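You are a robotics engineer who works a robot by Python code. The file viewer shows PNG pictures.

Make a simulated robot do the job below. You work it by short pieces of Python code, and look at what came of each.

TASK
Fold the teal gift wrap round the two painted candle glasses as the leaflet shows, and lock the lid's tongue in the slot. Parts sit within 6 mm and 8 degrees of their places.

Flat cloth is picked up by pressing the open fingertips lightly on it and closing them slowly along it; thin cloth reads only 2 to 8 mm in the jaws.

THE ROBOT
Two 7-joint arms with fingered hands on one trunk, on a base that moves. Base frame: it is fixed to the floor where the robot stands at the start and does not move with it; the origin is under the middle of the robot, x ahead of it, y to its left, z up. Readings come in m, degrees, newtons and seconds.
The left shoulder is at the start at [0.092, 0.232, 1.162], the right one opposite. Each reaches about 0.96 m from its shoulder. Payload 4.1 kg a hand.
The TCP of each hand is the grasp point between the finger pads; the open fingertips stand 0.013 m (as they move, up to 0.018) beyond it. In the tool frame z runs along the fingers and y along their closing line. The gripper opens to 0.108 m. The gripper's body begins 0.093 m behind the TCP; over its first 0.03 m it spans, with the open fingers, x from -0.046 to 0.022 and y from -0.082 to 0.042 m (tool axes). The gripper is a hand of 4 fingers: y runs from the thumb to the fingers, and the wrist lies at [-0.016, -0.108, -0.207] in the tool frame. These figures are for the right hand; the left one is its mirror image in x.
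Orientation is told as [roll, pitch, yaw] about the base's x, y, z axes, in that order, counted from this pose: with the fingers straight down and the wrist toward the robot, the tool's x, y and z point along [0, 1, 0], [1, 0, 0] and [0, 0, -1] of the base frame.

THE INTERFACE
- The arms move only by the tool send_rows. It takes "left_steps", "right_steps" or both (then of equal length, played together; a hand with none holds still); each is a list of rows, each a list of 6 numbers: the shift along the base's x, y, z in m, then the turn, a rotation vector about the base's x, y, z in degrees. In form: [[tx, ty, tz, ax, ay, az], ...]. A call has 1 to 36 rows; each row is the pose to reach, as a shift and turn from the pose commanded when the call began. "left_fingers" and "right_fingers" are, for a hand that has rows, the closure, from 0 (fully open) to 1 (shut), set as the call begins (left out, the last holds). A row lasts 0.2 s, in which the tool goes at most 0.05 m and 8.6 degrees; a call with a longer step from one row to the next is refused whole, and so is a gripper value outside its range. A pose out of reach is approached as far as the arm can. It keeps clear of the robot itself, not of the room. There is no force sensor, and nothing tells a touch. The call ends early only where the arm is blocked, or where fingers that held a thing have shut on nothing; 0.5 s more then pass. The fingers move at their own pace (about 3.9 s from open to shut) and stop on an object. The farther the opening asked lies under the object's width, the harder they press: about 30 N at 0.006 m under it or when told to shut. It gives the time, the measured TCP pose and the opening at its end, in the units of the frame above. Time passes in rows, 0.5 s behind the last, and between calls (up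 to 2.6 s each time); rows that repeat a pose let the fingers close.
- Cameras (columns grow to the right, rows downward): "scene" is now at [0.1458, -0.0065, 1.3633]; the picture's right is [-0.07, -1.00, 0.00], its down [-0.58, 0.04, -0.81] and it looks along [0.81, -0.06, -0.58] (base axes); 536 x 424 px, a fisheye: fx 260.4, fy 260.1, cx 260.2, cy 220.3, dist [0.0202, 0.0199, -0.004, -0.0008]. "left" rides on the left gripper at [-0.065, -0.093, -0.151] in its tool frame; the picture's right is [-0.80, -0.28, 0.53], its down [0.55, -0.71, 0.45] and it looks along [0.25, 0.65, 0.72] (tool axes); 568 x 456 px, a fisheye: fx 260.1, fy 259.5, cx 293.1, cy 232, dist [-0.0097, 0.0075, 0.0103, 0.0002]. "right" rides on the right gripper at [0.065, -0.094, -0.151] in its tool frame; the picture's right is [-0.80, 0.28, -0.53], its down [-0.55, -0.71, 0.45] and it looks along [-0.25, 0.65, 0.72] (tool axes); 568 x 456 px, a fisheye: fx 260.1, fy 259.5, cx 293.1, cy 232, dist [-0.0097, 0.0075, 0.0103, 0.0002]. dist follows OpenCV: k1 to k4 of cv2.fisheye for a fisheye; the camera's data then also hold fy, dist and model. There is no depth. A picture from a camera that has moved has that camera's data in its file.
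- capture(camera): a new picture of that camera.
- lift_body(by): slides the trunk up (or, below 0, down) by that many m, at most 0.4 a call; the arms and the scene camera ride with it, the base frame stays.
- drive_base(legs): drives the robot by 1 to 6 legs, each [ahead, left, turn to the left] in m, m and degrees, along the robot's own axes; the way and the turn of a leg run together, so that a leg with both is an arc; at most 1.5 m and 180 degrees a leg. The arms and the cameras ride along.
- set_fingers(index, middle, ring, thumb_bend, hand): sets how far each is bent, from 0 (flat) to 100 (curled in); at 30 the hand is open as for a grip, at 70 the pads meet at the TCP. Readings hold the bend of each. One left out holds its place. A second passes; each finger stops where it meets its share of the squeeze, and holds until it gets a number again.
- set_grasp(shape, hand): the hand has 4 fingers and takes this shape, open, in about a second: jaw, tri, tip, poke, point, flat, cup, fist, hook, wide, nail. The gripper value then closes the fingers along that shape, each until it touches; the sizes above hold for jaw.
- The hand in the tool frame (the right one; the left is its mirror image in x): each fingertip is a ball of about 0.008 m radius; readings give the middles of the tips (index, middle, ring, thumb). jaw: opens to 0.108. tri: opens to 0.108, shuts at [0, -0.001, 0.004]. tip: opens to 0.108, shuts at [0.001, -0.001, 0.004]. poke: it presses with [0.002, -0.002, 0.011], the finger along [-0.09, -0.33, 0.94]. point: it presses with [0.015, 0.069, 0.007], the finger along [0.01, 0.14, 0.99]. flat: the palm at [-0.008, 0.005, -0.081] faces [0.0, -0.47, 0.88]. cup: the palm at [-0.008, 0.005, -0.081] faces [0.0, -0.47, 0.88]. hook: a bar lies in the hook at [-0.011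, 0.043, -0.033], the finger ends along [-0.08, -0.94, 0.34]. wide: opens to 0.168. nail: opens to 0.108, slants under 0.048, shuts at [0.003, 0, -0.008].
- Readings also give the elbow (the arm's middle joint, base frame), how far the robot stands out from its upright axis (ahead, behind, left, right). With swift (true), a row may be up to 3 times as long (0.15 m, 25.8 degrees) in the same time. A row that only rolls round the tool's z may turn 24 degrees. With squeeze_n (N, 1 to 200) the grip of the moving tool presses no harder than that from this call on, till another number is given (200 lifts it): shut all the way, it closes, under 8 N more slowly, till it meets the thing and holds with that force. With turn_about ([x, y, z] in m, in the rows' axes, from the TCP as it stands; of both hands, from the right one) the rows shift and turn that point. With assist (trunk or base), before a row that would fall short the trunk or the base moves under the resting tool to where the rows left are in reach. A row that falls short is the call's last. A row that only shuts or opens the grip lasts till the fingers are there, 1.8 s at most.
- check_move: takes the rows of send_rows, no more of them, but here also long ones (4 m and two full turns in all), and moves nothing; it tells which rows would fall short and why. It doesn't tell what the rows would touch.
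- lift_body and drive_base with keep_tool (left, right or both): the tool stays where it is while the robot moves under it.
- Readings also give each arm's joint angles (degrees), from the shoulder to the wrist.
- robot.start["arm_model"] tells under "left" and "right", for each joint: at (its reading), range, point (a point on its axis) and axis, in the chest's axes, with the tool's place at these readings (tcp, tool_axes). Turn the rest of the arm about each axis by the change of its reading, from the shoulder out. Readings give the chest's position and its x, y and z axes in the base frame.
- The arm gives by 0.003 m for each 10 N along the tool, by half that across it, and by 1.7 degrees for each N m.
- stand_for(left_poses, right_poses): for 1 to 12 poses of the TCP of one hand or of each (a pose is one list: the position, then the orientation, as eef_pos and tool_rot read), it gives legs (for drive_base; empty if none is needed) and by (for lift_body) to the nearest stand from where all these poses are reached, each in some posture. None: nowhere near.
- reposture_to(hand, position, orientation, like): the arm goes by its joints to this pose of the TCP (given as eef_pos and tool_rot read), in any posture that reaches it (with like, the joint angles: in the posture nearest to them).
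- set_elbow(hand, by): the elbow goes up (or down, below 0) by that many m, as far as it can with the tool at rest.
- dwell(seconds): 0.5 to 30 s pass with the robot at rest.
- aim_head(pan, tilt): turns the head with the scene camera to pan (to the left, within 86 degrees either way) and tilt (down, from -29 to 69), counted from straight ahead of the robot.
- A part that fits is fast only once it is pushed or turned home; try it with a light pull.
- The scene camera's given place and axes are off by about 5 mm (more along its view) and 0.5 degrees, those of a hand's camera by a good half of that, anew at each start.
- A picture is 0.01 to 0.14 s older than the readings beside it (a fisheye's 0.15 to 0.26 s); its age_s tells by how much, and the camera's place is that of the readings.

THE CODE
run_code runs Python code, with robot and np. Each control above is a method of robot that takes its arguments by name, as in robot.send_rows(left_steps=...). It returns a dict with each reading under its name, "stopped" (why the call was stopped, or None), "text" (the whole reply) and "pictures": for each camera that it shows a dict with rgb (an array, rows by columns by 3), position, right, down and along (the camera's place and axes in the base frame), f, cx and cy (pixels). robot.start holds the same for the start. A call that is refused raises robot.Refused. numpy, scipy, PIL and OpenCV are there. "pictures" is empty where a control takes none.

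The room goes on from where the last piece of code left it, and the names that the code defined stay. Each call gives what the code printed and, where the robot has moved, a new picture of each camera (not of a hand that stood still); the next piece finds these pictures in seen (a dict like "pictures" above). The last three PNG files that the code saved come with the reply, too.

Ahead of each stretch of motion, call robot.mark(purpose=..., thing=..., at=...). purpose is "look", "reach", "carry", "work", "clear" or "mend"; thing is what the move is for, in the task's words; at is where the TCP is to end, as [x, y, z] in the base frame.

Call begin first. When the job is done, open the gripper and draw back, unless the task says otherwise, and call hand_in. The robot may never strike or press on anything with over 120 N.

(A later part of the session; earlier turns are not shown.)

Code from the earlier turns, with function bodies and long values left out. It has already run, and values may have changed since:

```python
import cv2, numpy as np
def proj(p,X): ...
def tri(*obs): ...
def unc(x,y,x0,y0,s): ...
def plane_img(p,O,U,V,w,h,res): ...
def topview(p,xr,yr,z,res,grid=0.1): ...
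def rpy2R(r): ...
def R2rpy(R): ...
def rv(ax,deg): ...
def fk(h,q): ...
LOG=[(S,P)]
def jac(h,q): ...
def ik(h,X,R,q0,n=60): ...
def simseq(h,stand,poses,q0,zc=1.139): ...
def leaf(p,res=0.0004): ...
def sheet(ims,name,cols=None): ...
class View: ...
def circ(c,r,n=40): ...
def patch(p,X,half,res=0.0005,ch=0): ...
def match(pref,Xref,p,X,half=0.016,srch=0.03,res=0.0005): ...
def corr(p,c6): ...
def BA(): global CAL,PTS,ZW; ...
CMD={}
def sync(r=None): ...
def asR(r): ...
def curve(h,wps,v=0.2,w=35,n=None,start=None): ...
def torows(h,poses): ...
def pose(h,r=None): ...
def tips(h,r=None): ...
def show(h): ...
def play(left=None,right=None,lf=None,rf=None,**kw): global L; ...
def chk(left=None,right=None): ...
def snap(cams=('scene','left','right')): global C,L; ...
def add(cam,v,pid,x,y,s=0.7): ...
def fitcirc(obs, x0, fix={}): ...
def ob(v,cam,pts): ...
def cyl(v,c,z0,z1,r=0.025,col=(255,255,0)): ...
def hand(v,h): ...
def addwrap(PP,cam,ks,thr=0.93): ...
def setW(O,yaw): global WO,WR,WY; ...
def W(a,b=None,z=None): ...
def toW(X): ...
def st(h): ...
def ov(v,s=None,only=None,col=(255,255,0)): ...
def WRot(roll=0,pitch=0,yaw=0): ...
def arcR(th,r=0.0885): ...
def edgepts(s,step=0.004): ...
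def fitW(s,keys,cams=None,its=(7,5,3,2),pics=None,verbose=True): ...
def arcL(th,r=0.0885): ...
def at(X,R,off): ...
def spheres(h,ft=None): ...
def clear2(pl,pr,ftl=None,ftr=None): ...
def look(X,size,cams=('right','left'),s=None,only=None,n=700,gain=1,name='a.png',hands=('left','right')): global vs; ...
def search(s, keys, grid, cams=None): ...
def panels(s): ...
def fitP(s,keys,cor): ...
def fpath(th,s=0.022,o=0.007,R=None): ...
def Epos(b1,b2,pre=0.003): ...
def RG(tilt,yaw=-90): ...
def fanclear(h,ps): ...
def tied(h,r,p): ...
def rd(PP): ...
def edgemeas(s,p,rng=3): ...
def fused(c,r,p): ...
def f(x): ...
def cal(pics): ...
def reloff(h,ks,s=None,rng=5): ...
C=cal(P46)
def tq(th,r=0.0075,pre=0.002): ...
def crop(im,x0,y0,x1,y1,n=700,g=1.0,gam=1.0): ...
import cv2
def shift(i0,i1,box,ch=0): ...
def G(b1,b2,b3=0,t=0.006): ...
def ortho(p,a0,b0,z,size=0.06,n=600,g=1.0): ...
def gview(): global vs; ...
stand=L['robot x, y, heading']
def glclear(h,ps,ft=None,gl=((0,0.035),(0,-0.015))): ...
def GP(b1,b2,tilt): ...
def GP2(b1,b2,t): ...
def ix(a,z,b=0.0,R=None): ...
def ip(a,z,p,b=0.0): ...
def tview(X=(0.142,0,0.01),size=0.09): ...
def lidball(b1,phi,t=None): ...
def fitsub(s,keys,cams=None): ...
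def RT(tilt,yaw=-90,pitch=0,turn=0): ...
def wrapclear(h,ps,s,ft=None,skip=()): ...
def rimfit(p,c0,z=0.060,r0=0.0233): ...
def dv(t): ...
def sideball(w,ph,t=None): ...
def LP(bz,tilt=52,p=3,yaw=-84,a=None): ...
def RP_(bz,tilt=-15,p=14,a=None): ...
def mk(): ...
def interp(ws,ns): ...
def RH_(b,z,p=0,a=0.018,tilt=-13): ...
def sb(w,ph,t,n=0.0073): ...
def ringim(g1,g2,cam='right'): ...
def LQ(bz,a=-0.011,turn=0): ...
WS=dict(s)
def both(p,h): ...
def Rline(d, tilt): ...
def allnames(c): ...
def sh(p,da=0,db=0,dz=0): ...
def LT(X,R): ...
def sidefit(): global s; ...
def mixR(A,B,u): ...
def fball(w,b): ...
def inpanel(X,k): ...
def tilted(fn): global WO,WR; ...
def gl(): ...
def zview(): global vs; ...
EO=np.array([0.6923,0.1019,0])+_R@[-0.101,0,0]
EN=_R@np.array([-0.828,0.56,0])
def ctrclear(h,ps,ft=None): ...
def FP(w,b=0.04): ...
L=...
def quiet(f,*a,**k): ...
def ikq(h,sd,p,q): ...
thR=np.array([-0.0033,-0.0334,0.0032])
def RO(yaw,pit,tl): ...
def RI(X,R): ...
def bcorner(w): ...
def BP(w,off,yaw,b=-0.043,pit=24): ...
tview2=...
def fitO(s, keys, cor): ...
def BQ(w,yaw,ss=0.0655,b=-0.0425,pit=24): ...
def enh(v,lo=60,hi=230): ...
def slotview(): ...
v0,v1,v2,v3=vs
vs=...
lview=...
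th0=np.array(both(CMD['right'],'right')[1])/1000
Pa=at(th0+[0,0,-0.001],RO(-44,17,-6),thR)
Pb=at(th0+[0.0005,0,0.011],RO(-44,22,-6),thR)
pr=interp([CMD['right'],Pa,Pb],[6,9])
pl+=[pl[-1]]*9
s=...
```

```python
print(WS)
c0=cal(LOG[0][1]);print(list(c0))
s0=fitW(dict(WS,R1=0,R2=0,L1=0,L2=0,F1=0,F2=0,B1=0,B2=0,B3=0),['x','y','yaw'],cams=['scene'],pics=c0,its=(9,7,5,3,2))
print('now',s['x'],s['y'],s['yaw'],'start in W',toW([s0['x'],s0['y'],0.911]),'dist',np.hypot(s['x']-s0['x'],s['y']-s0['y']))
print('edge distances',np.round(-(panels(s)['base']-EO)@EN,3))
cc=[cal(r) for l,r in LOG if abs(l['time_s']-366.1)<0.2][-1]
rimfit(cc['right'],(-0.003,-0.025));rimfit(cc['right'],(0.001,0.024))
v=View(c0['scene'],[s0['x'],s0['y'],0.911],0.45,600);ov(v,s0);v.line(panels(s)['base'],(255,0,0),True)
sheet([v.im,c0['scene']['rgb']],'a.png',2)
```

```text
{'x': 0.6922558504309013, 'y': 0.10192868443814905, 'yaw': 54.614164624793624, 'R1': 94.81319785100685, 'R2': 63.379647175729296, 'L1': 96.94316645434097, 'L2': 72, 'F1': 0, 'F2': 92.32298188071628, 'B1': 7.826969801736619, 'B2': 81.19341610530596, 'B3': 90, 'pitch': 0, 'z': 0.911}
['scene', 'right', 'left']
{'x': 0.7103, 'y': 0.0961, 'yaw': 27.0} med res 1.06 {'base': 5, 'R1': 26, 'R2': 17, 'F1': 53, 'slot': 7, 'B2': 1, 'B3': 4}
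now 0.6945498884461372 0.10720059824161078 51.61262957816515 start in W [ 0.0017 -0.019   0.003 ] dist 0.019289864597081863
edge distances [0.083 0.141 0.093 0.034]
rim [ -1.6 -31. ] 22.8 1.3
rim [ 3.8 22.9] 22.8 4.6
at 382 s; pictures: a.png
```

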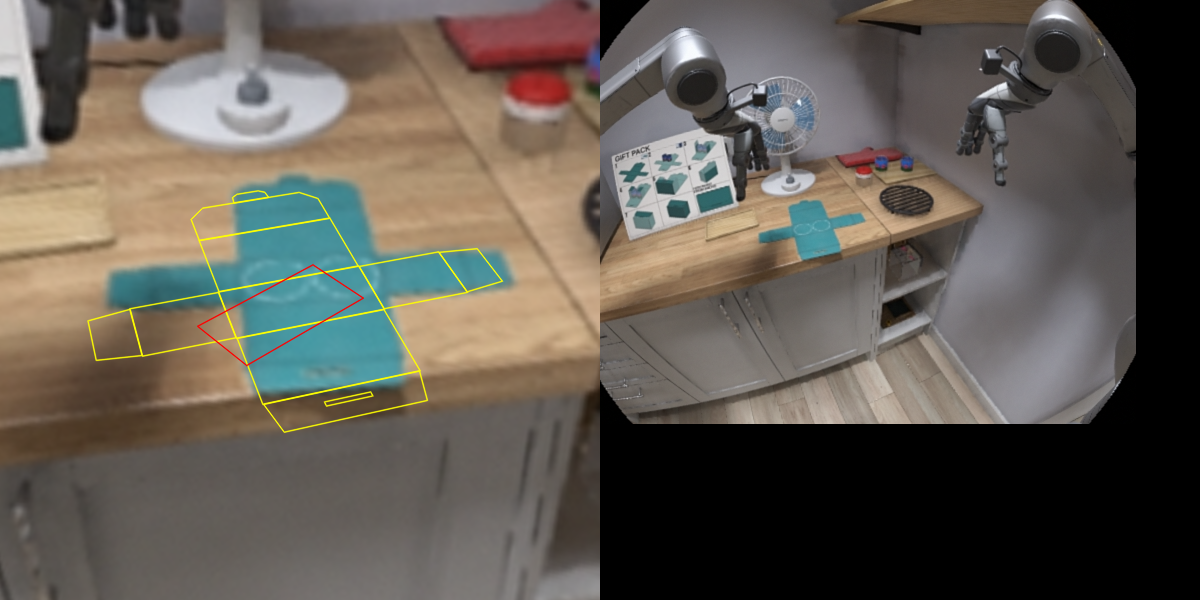

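```python
s0=fitP(s0,['x','y','yaw'],[(v,'L2',(1,2),(109,287)),(v,'R2',(1,2),(509,268)),(v,'F2',(1,2),(330,390))])
s0=fitW(s0,['x','y','yaw'],cams=['scene'],pics=c0,its=(3,2))
setW([s['x'],s['y'],0.908],s['yaw'])
print('start in W',toW([s0['x'],s0['y'],0.911]),'dist',np.hypot(s['x']-s0['x'],s['y']-s0['y']),'turn',s['yaw']-s0['yaw'])
from PIL import ImageDraw
ims=[]
for tt in(363.7,366.1):
    cc=[cal(r) for l,r in LOG if abs(l['time_s']-tt)<0.2][-1]
    sc_=fitW(dict(s,B1=9,B2=83),['x','y','yaw','B1','B2'],cams=['right'],pics=cc,its=(3,2,2));setW([sc_['x'],sc_['y'],0.908],sc_['yaw'])
    im=ortho(cc['right'],0.005,0,0.060,0.12,700,1.5);d=ImageDraw.Draw(im);k=700/0.12
    for c in((0,0.027),(0,-0.027)):
        for t in np.radians(np.arange(0,360,8)):
            x=350-(c[1]+0.0233*np.sin(t))*k;y=350-(c[0]+0.0233*np.cos(t)-0.005)*k;d.ellipse([x-1.5,y-1.5,x+1.5,y+1.5],fill=(255,0,0))
    ims.append(im)
setW([s['x'],s['y'],0.908],s['yaw']);sheet(ims,'a.png',2)
```

```text
{'x': 0.7401, 'y': 0.0919, 'yaw': 14.7522} [-0.   0.1  0.4 -0.8 -0.4  0.3]
{'x': 0.7369, 'y': 0.0921, 'yaw': 15.3} med res 0.30 {'R1': 31, 'R2': 19, 'L1': 30, 'L2': 21, 'F1': 32, 'F2': 35, 'B1': 32, 'B2': 40, 'B3': 5}
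start in W [ 0.0145 -0.0425  0.003 ] dist 0.04491318413629876 turn 36.30129528019097
{'x': 0.6939, 'y': 0.1074, 'yaw': 51.1, 'B1': 10.2, 'B2': 83.8} med res 0.29 {'base': 11, 'R1': 18, 'R2': 15, 'L1': 30, 'L2': 3, 'F1': 14, 'F2': 9, 'slot': 2, 'B1': 48, 'B2': 38}
{'x': 0.6976, 'y': 0.1085, 'yaw': 52.0, 'B1': 12.4, 'B2': 80.1} med res 0.42 {'base': 2, 'R2': 1, 'L1': 13, 'L2': 15, 'F1': 12, 'F2': 16, 'B1': 21, 'B2': 24}
at 382 s; pictures: a.png
```

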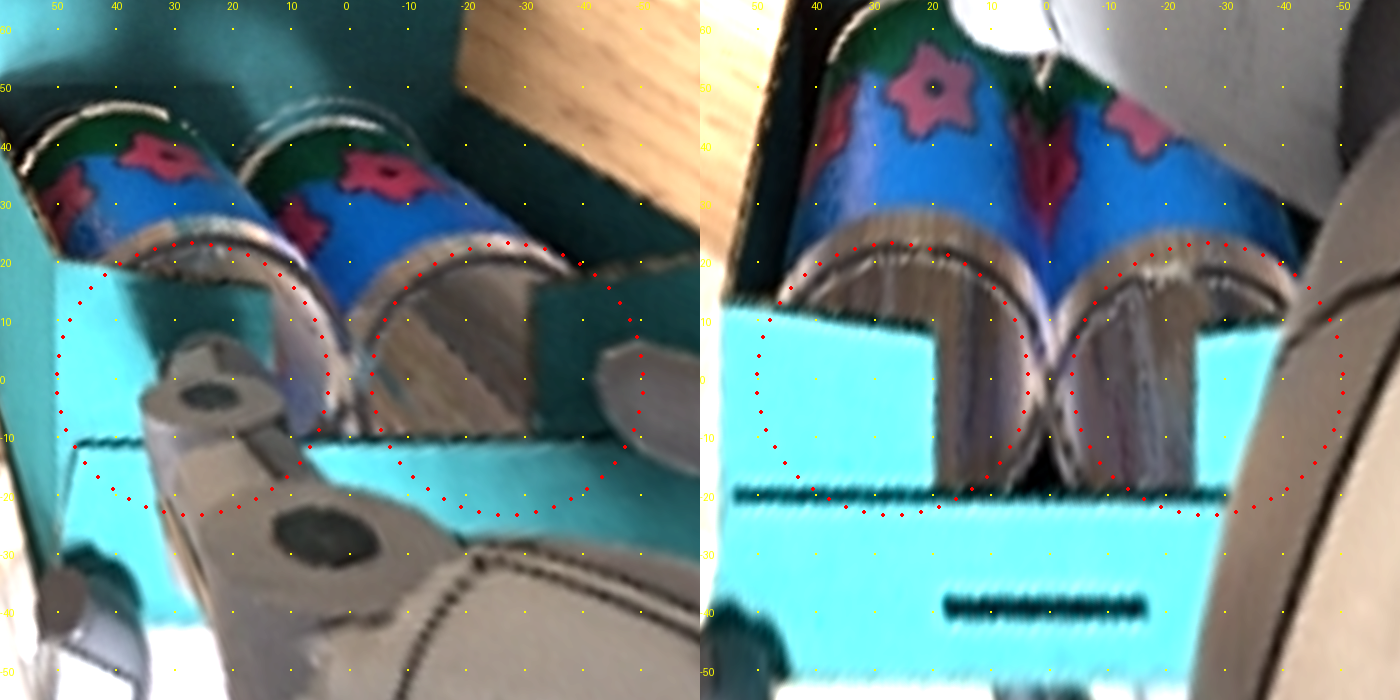

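```python
Rr=CMD['right'][1];end=(np.array([0.66,-0.14,1.06]),rpy2R([0,10,20]))
pr=curve('right',[sh(CMD['right'],0.009,-0.002,0.004),sh(CMD['right'],0.014,-0.04,0.04),(np.array([0.745,-0.04,1.06]),mixR(Rr,end[1],0.5)),end],v=0.13,w=30)
wrapclear('right',pr[1:],s);clear2([CMD['left']],pr);fanclear('right',pr);simseq('right',stand,[pr[len(pr)//2],end],L['right_joint angles'])
if chk(right=pr):
    robot.mark(purpose='clear',thing="gift wrap",at=end[0].tolist())
    play(None,pr,rf=0.0,squeeze_n=200);snap();st('left')
    s=fitW(dict(s,B1=90,F1=90,F2=90,B2=90),['x','y','yaw','B1','F1'],its=(4,3,2))
    def bview():
        global vs
        vs=[View(C[k],[s['x'],s['y'],0.948],0.17,600,gain=1.35) for k in('scene','left','right')*2]
        for v in vs[3:]:ov(v,s,None)
        sheet([v.im for v in vs],'a.png',3)
    bview()
```

```text
right wrap clearance (0.0198, 0, 'f0', 'B2')
hand-hand clearance (0.039, 0, 'f0', 'thumb')
fan clearance (0.138, 2, 'mcp')
   [ 0.749 -0.015  1.059] [-3. 17. 13.] err 0.000 [ 108.   59.  -99.   82.  -79.   72. -136.] elbow uvz [ 0.4  -0.49  1.32] wr [ 0.65 -0.28  1.29]
   [ 0.66 -0.14  1.06] [ 0. 10. 20.] err 0.000 [ 109.   87.  -98.  111.  -85.   64. -138.] elbow uvz [ 0.25 -0.6   1.32] wr [ 0.5  -0.38  1.28]
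right t 385.5 [ 0.6577 -0.1407  1.0602] [0.0, 10.0, 19.9] err mm [-2.3 -0.7  0.2] w 0.1007 bend [31.0, 93.0, 95.0, 31.0] q [109.0, 86.6, -96.5, 112.0, -85.4, 65.4, -136.9] elbow v,z -0.61 1.32 stopped None
left TCP w [-43.3  26.3  78.7] tips w [[-47.0, 3.4, 67.2], [-79.4, 27.2, 116.3], [-75.9, 22.0, 136.4], [-33.3, 49.0, 87.1]] tool [[-0.0006, 0.0257, 0.0036], [0.0087, -0.005, -0.0511], [0.0276, -0.0082, -0.0599], [0.0017, -0.0259, 0.0033]]
{'x': 0.6921, 'y': 0.1037, 'yaw': 52.0, 'B1': 87.9, 'F1': 99.5} med res 0.45 {'base': 88, 'L1': 59, 'L2': 9, 'F1': 81, 'B1': 78, 'B2': 59, 'R1': 34, 'F2': 3, 'B3': 1, 'R2': 12}
at 386 s; pictures: scene, right, a.png
```

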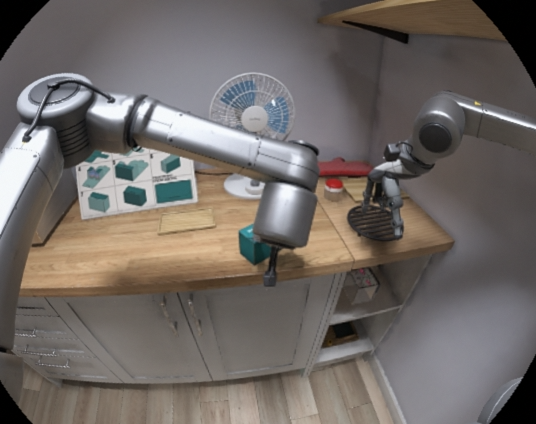

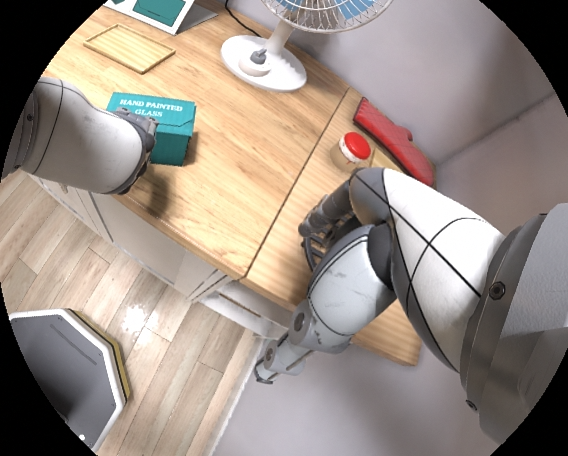

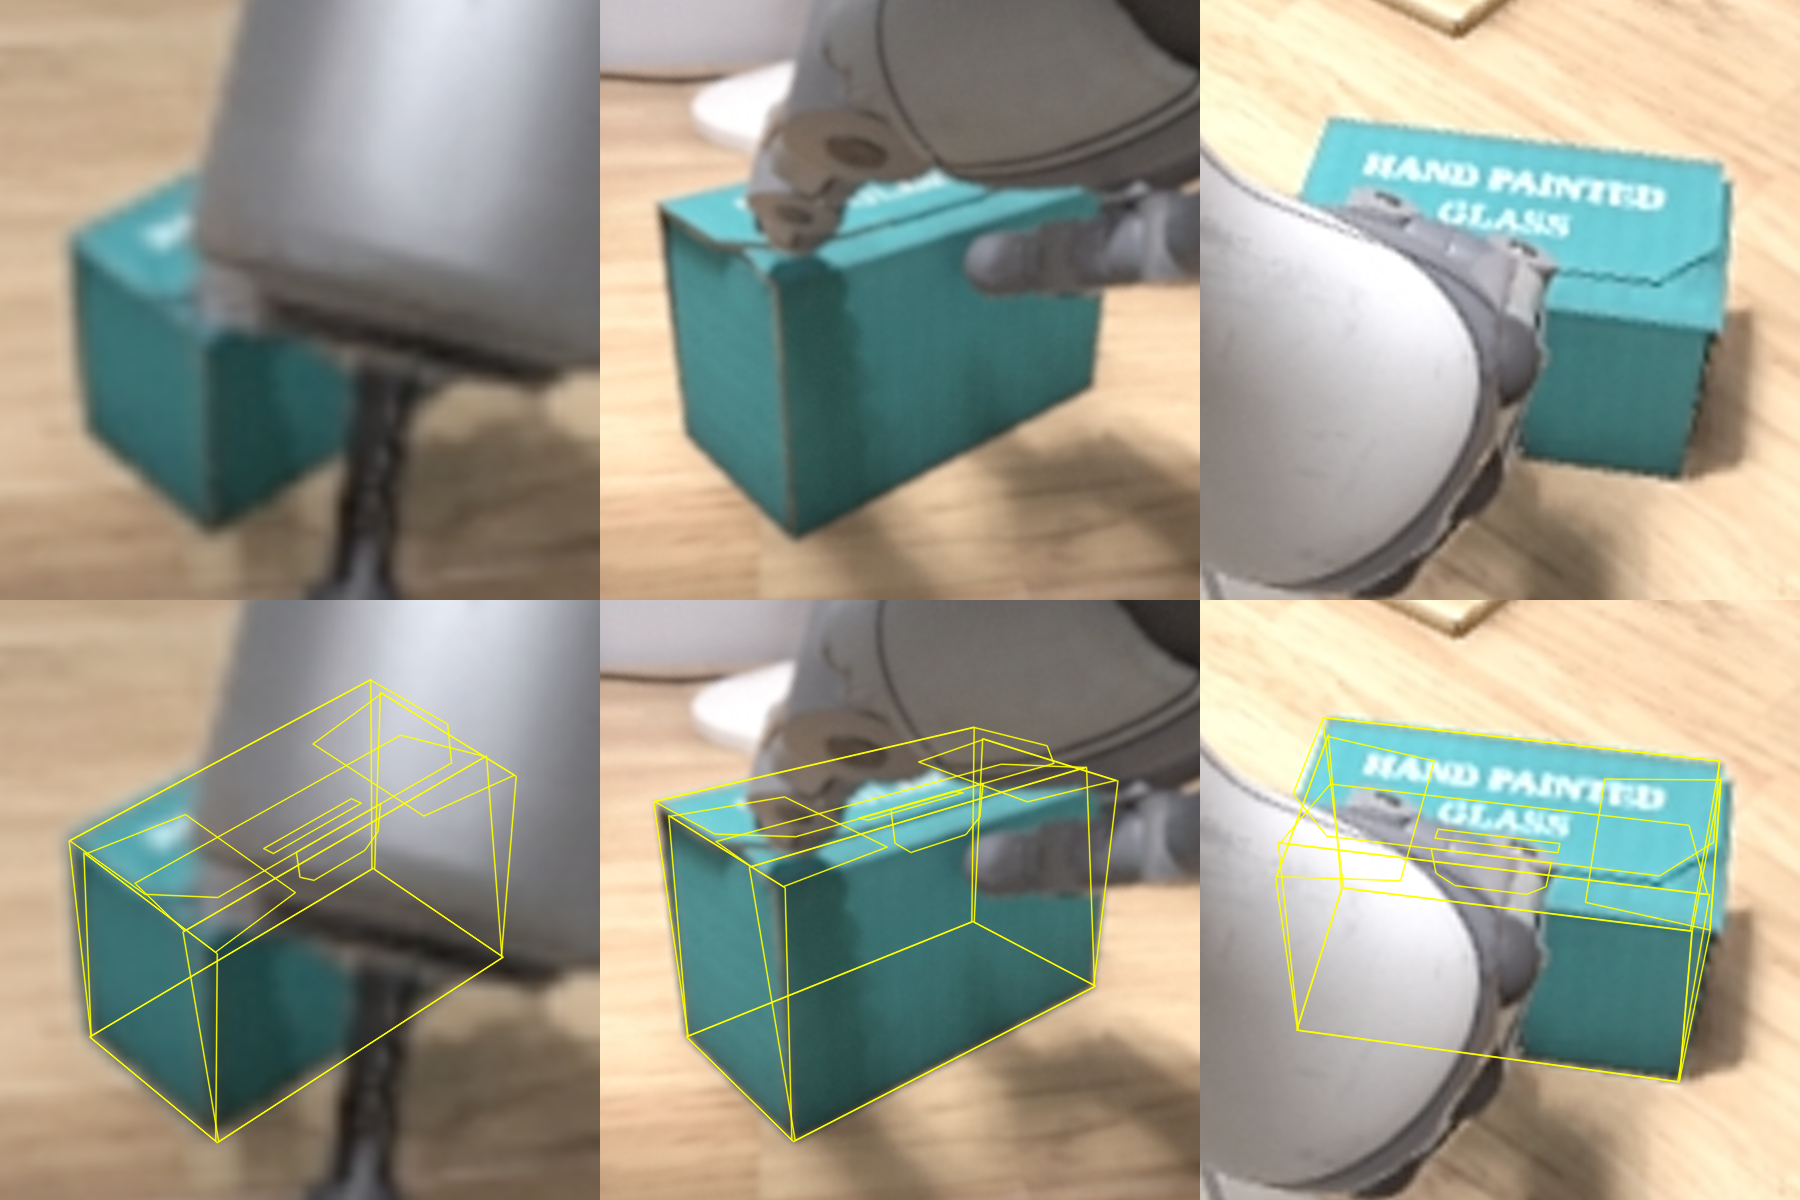

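```python
s=fitW(dict(s,B1=90,F1=90,R1=88),['x','y','yaw'],its=(3,2));setW([s['x'],s['y'],0.908],s['yaw']);st('left')
biasL=np.array([0.0015,0,-0.001]);RC=Rline([-0.50,-0.86,-0.05],54)
ws=[CMD['left'],LT([-0.046,0.045,0.078],mixR(CMD['left'][1],RC,0.3)),LT([-0.046,0.039,0.048],RC),LT([-0.036,0.038,0.043],RC),LT([-0.012,0.036,0.043],RC),LT([0.012,0.029,0.043],RC)]
pl=interp(ws,[3,5,3,6,6]);wrapclear('left',pl[:8],s);ctrclear('left',pl);clear2(pl,[CMD['right']])
if chk(left=pl):
    robot.mark(purpose='mend',thing="closed gift wrap",at=pl[-1][0].tolist())
    play(pl,None);snap();st('left')
    X=W(0.024,-0.016,0);s=fitW(dict(s,x=X[0],y=X[1],yaw=s['yaw']-27),['x','y','yaw'],its=(9,7,5,3,2))
    bview()
```

```text
{'x': 0.693, 'y': 0.1046, 'yaw': 51.2} med res 0.65 {'base': 89, 'L1': 58, 'L2': 11, 'F1': 75, 'B1': 78, 'B2': 57, 'R1': 33, 'F2': 3, 'R2': 12}
left TCP w [-40.6  26.5  78.7] tips w [[-44.1, 3.5, 67.2], [-76.6, 27.0, 116.3], [-73.1, 21.9, 136.4], [-30.7, 49.2, 87.1]] tool [[-0.0006, 0.0257, 0.0036], [0.0087, -0.005, -0.0511], [0.0276, -0.0082, -0.0599], [0.0017, -0.0259, 0.0033]]
left wrap clearance (0.0034, 0, 'thumb', 'F1')
left counter clearance (0.0266, 10, 'f0')
hand-hand clearance (0.121, 0, 'wrist', 'cam')
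left t 392.5 [0.6841 0.106  0.9501] [53.8, 2.9, -68.7] err mm [-0.6 -2.5  1.1] w 0.0344 bend [56.0, 93.0, 95.0, 58.0] q [103.0, 39.8, -96.5, 113.8, -149.5, 48.5, -153.1] elbow v,z 0.24 1.27 stopped None
left TCP w [-4.5  7.8 42.1] tips w [[-15.0, -15.6, 38.2], [-34.3, 28.5, 79.5], [-29.7, 28.4, 100.1], [11.6, 28.4, 42.8]] tool [[-0.0006, 0.0257, 0.0036], [0.0087, -0.005, -0.0511], [0.0276, -0.0082, -0.0599], [0.0017, -0.0259, 0.0033]]
{'x': 0.7257, 'y': 0.1263, 'yaw': 27.5} med res 0.51 {'R1': 45, 'R2': 23, 'F2': 11, 'B1': 76, 'B2': 59, 'base': 57, 'L1': 46, 'L2': 13, 'F1': 52}
at 393 s; pictures: scene, left, a.png
```

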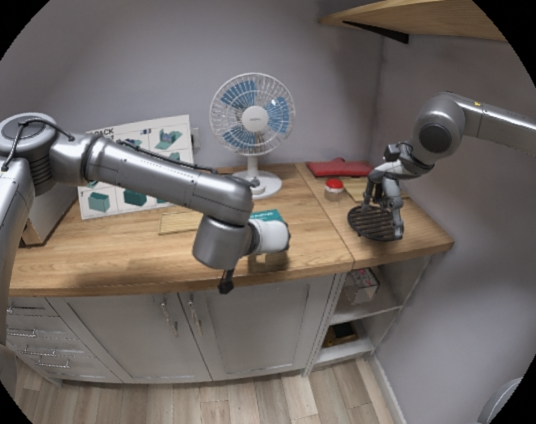

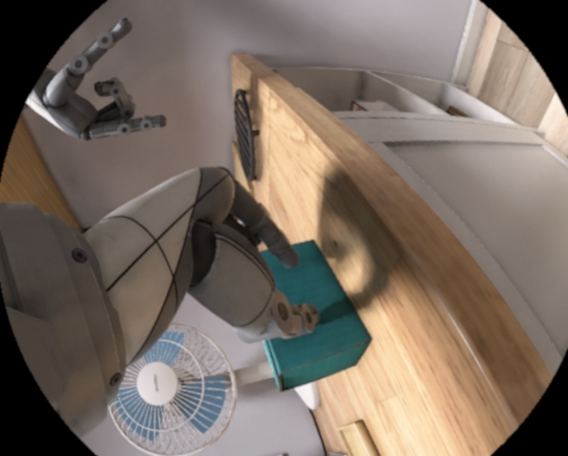

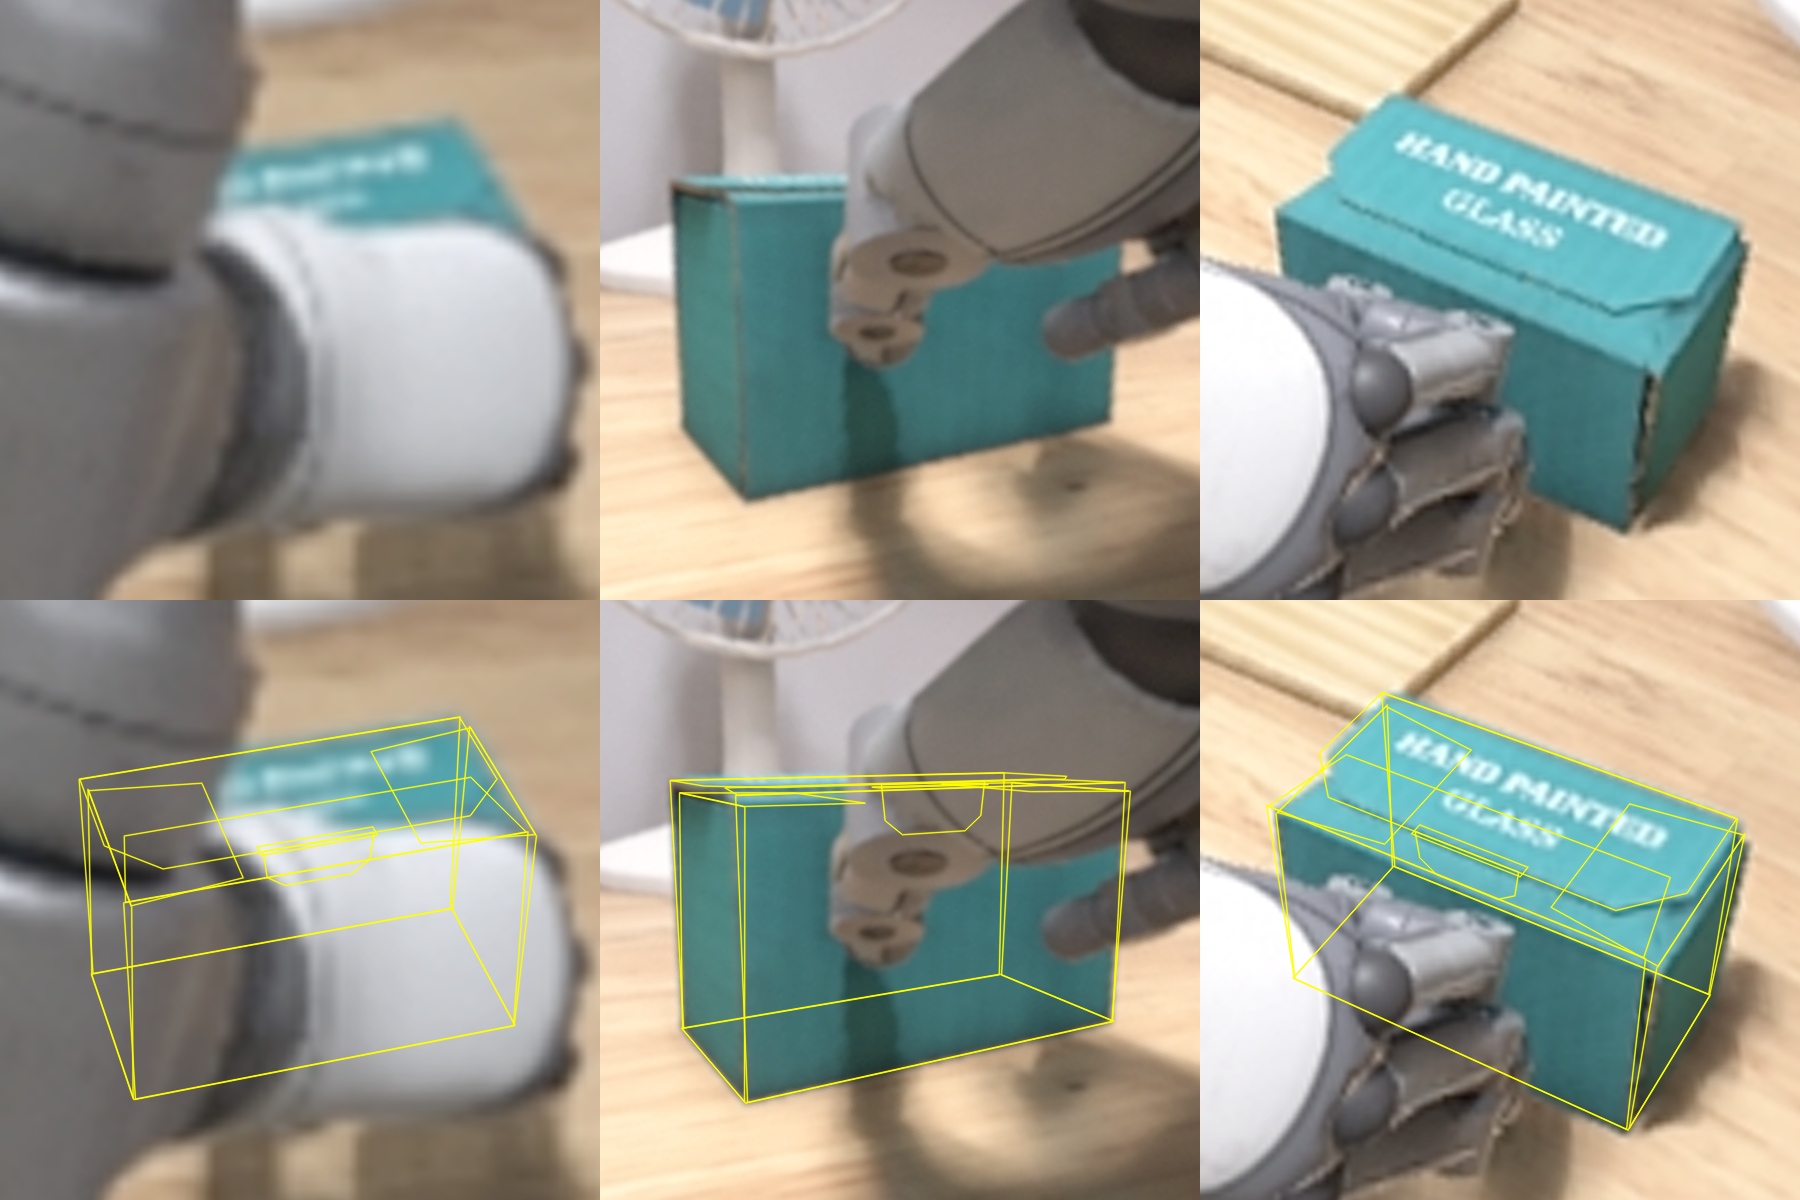

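```python
setW([s['x'],s['y'],0.908],s['yaw']);Cprev=C
end=(np.array([0.59,0.20,1.04]),CMD['left'][1])
pl=curve('left',[sh(CMD['left'],-0.035,0.005,0.012),end],v=0.12)
wrapclear('left',pl[1:],s);clear2(pl,[CMD['right']]);simseq('left',stand,[end],L['left_joint angles'])
if chk(left=pl):
    robot.mark(purpose='clear',thing="closed gift wrap",at=end[0].tolist())
    play(pl,None,lf=0.0,squeeze_n=200);snap()
    s=fitW(s,['x','y','yaw','R1'],its=(3,2));bview()
    X=W(0,-0.05,0.05);a=View(Cprev['right'],X,0.1,600,gain=1.4);b=View(C['right'],X,0.1,600,gain=1.4)
    c=View(C['right'],X,0.1,600,gain=1.4)
    for r1,col in((90,(255,255,0)),(82,(255,0,0))):c.line(panels(dict(s,R1=r1))['R1'],col,True)
    sheet([a.im,b.im,c.im],'b.png',3)
```

```text
left wrap clearance (0.0346, 0, 'thumb', 'F1')
hand-hand clearance (0.166, 0, 'f2', 'f0')
   [0.59 0.2  1.04] [ 54.   3. -69.] err 0.000 [ 113.   62.  -99.  132. -140.   44. -157.] elbow uvz [0.46 0.37 1.35] wr [0.46 0.08 1.18]
left t 396.9 [0.5896 0.1976 1.0404] [53.8, 2.9, -68.9] err mm [-0.4 -2.4  0.4] w 0.1079 bend [30.0, 93.0, 95.0, 30.0] q [113.0, 63.4, -97.3, 132.9, -138.5, 44.7, -158.6] elbow v,z 0.37 1.35 stopped None
{'x': 0.7263, 'y': 0.126, 'yaw': 26.9, 'R1': 88.3} med res 0.57 {'base': 123, 'R1': 83, 'R2': 41, 'L1': 68, 'L2': 21, 'F1': 152, 'F2': 19, 'B1': 120, 'B2': 105}
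at 397 s; pictures: scene, left, a.png, b.png
```

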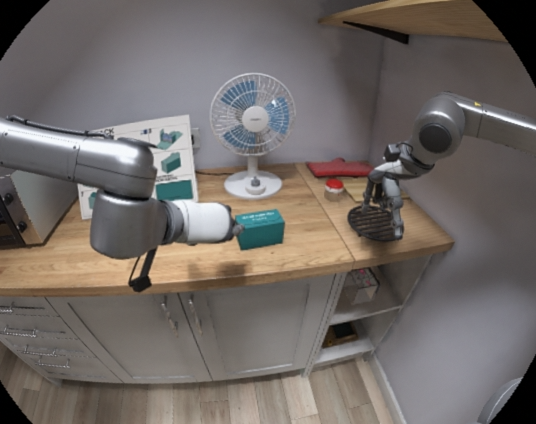

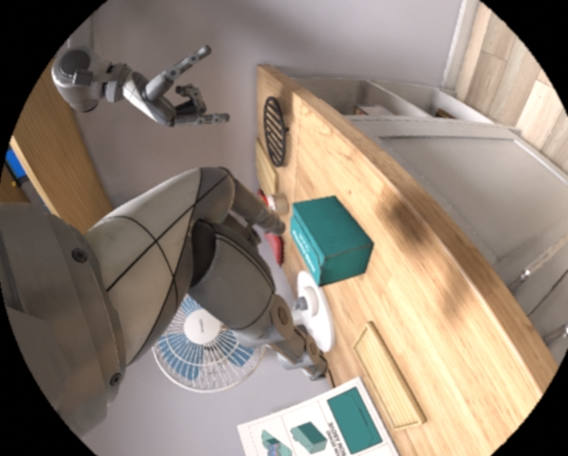

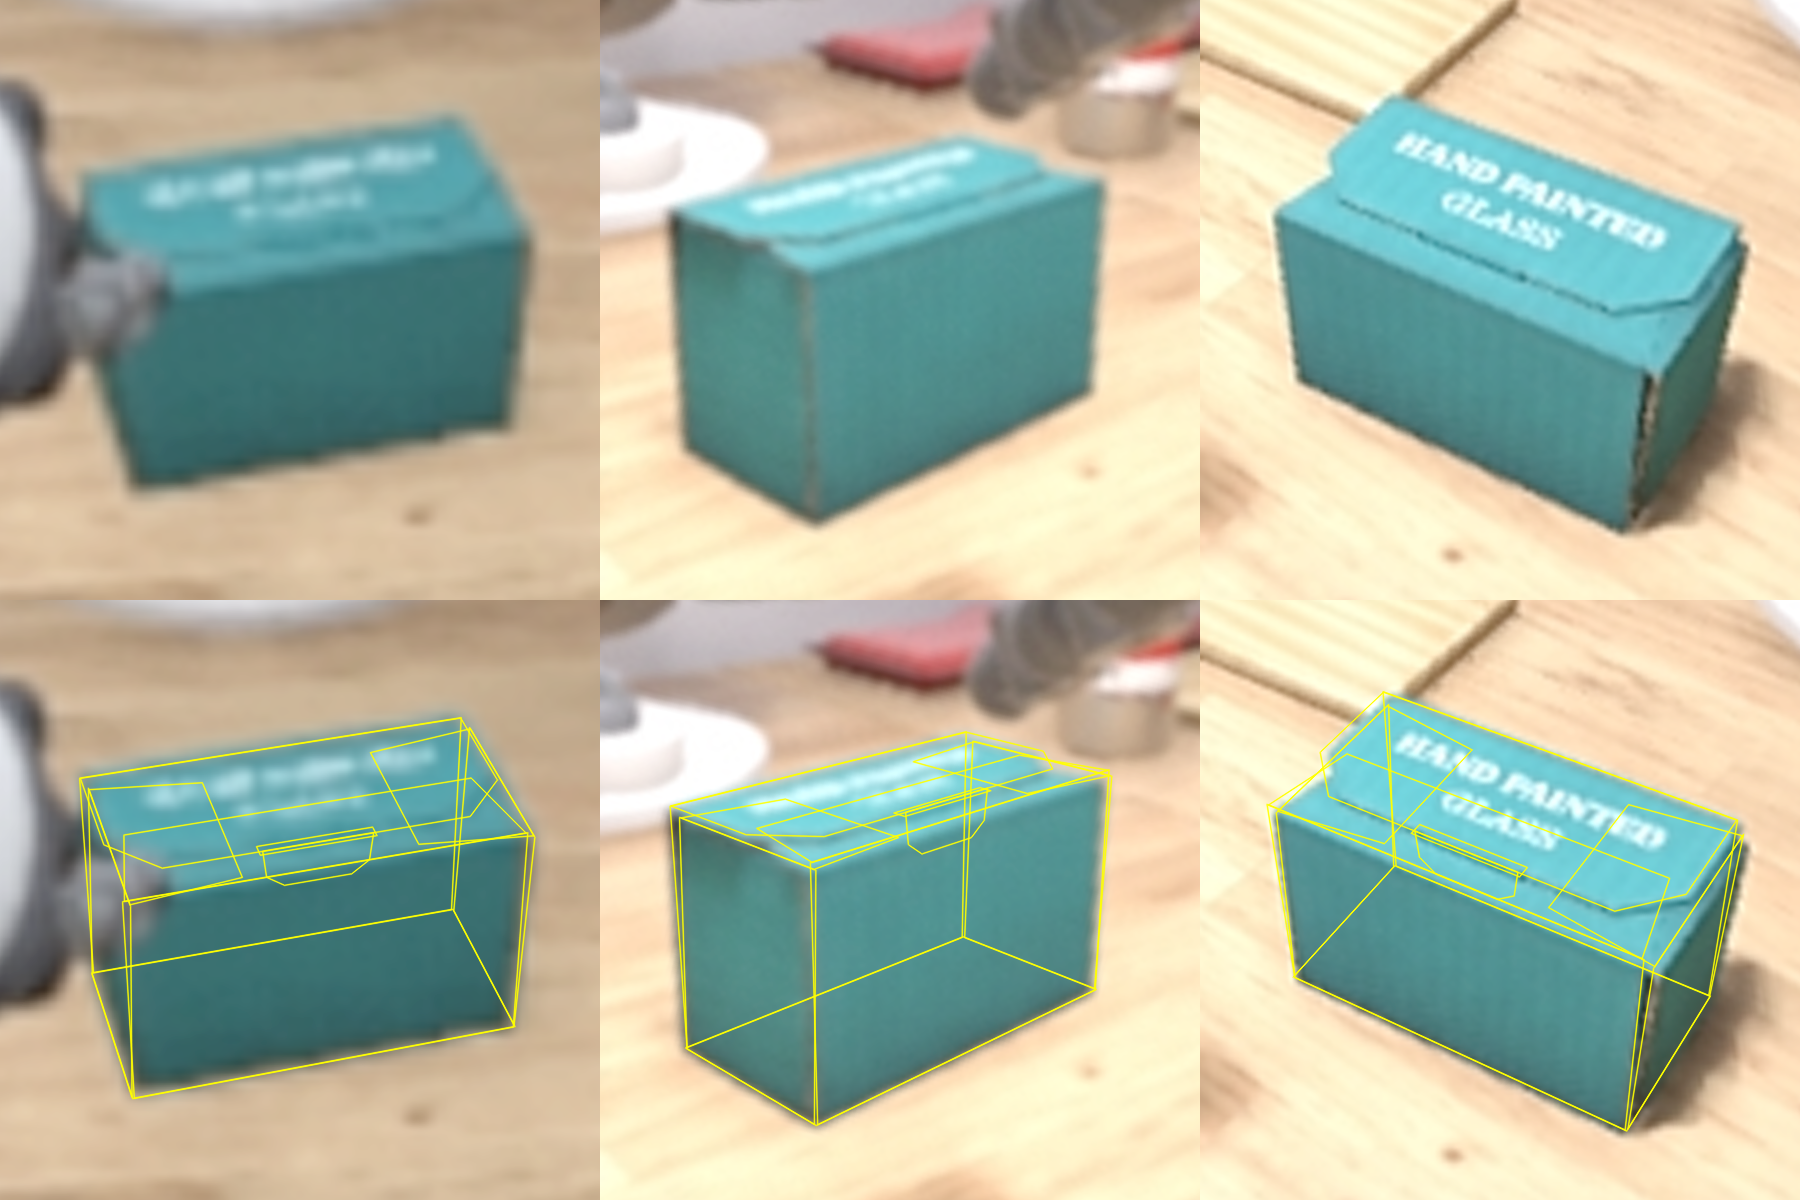

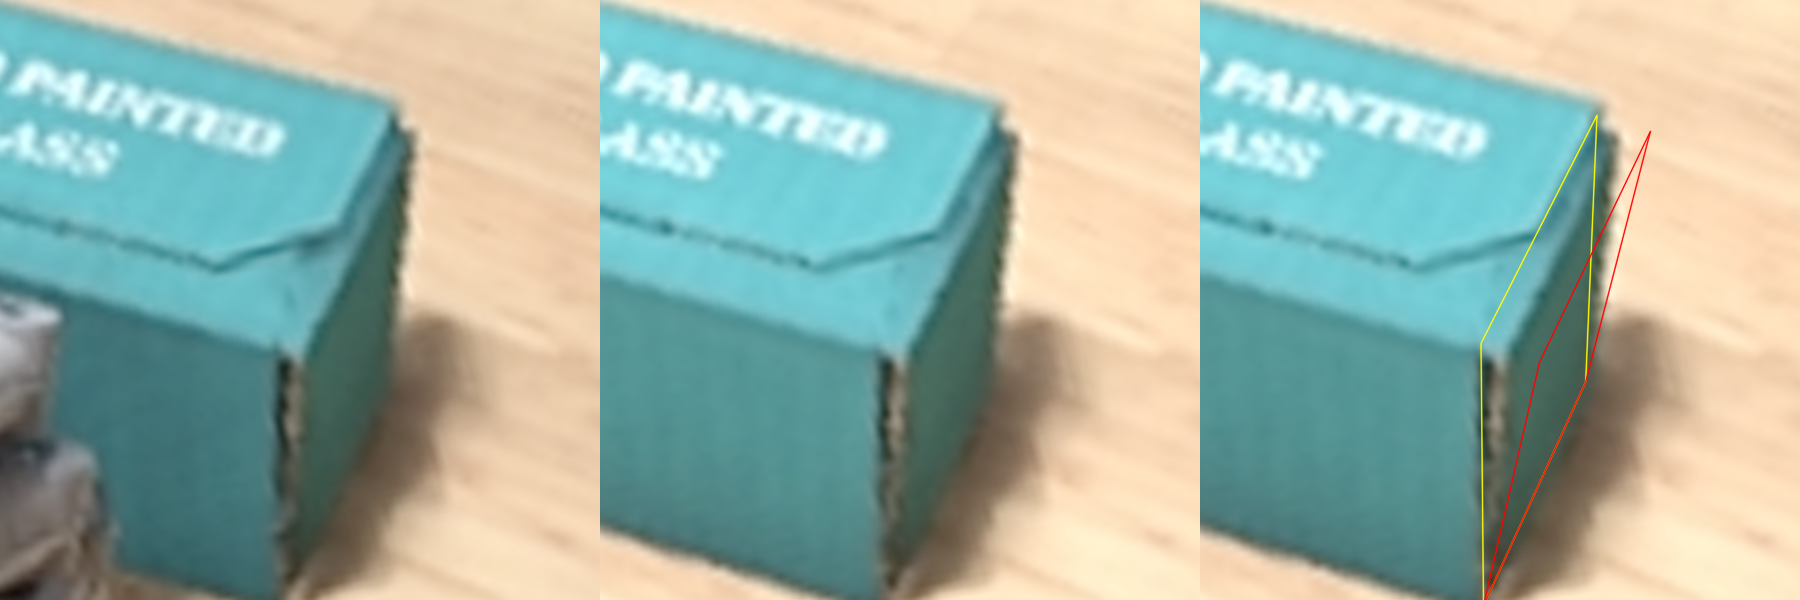

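```python
setW([0.85,0.05,0.908],20.5)
def top(p):
    n=700;u=(np.arange(n)-n/2)*0.9/n;B,A=np.meshgrid(-u,-u);uv=proj(p,W(np.c_[A.ravel(),B.ravel(),np.full(n*n,0.004)])).astype(np.float32).reshape(n,n,2);return cv2.remap(p['rgb'],uv[...,0],uv[...,1],cv2.INTER_CUBIC)
sheet([top(c0['scene']),top(C['scene'])],'a.png',2);setW([s['x'],s['y'],0.908],s['yaw'])
wrapclear('left',[pose('left')],s);wrapclear('right',[pose('right')],s);print(L['left_width'],L['right_width'])
```

```text
left wrap clearance (0.0761, 0, 'f0', 'F1')
right wrap clearance (0.1863, 0, 'f0', 'R1')
0.1079 0.1007
at 397 s; pictures: a.png
```

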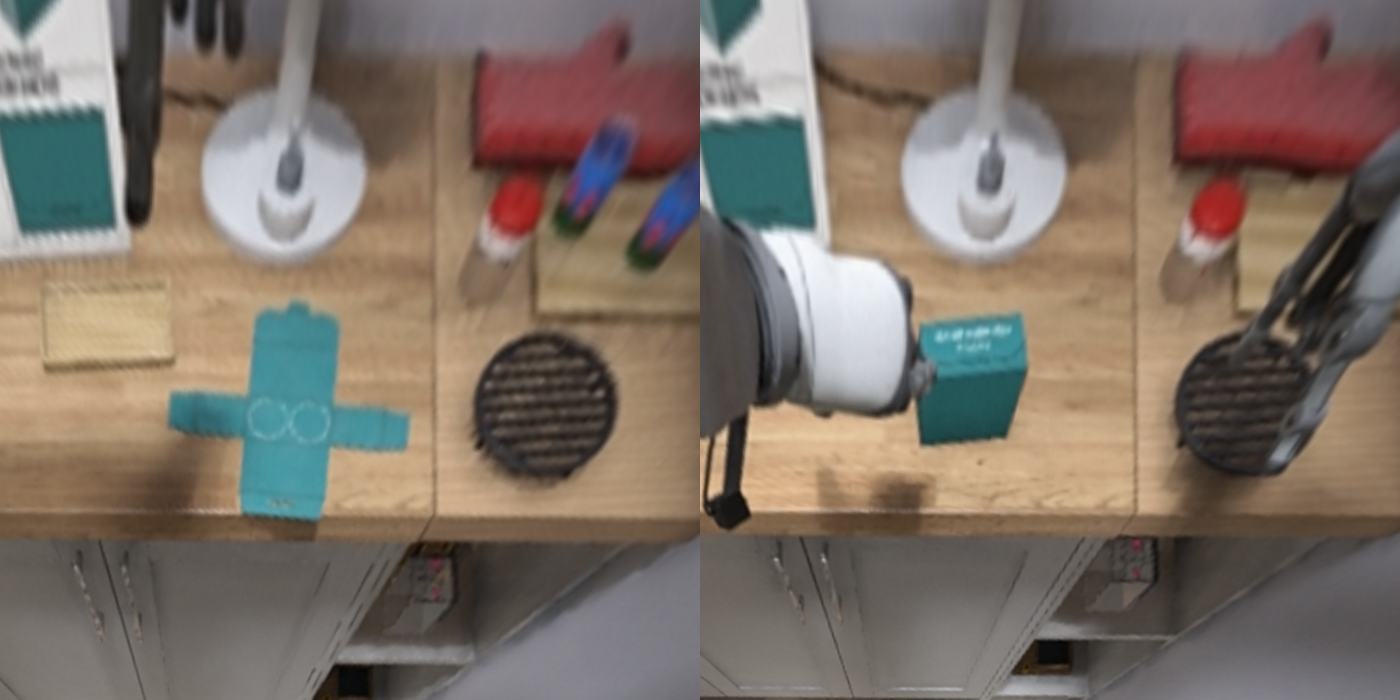

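Request:
hand_in()

```text
Handed in.
```

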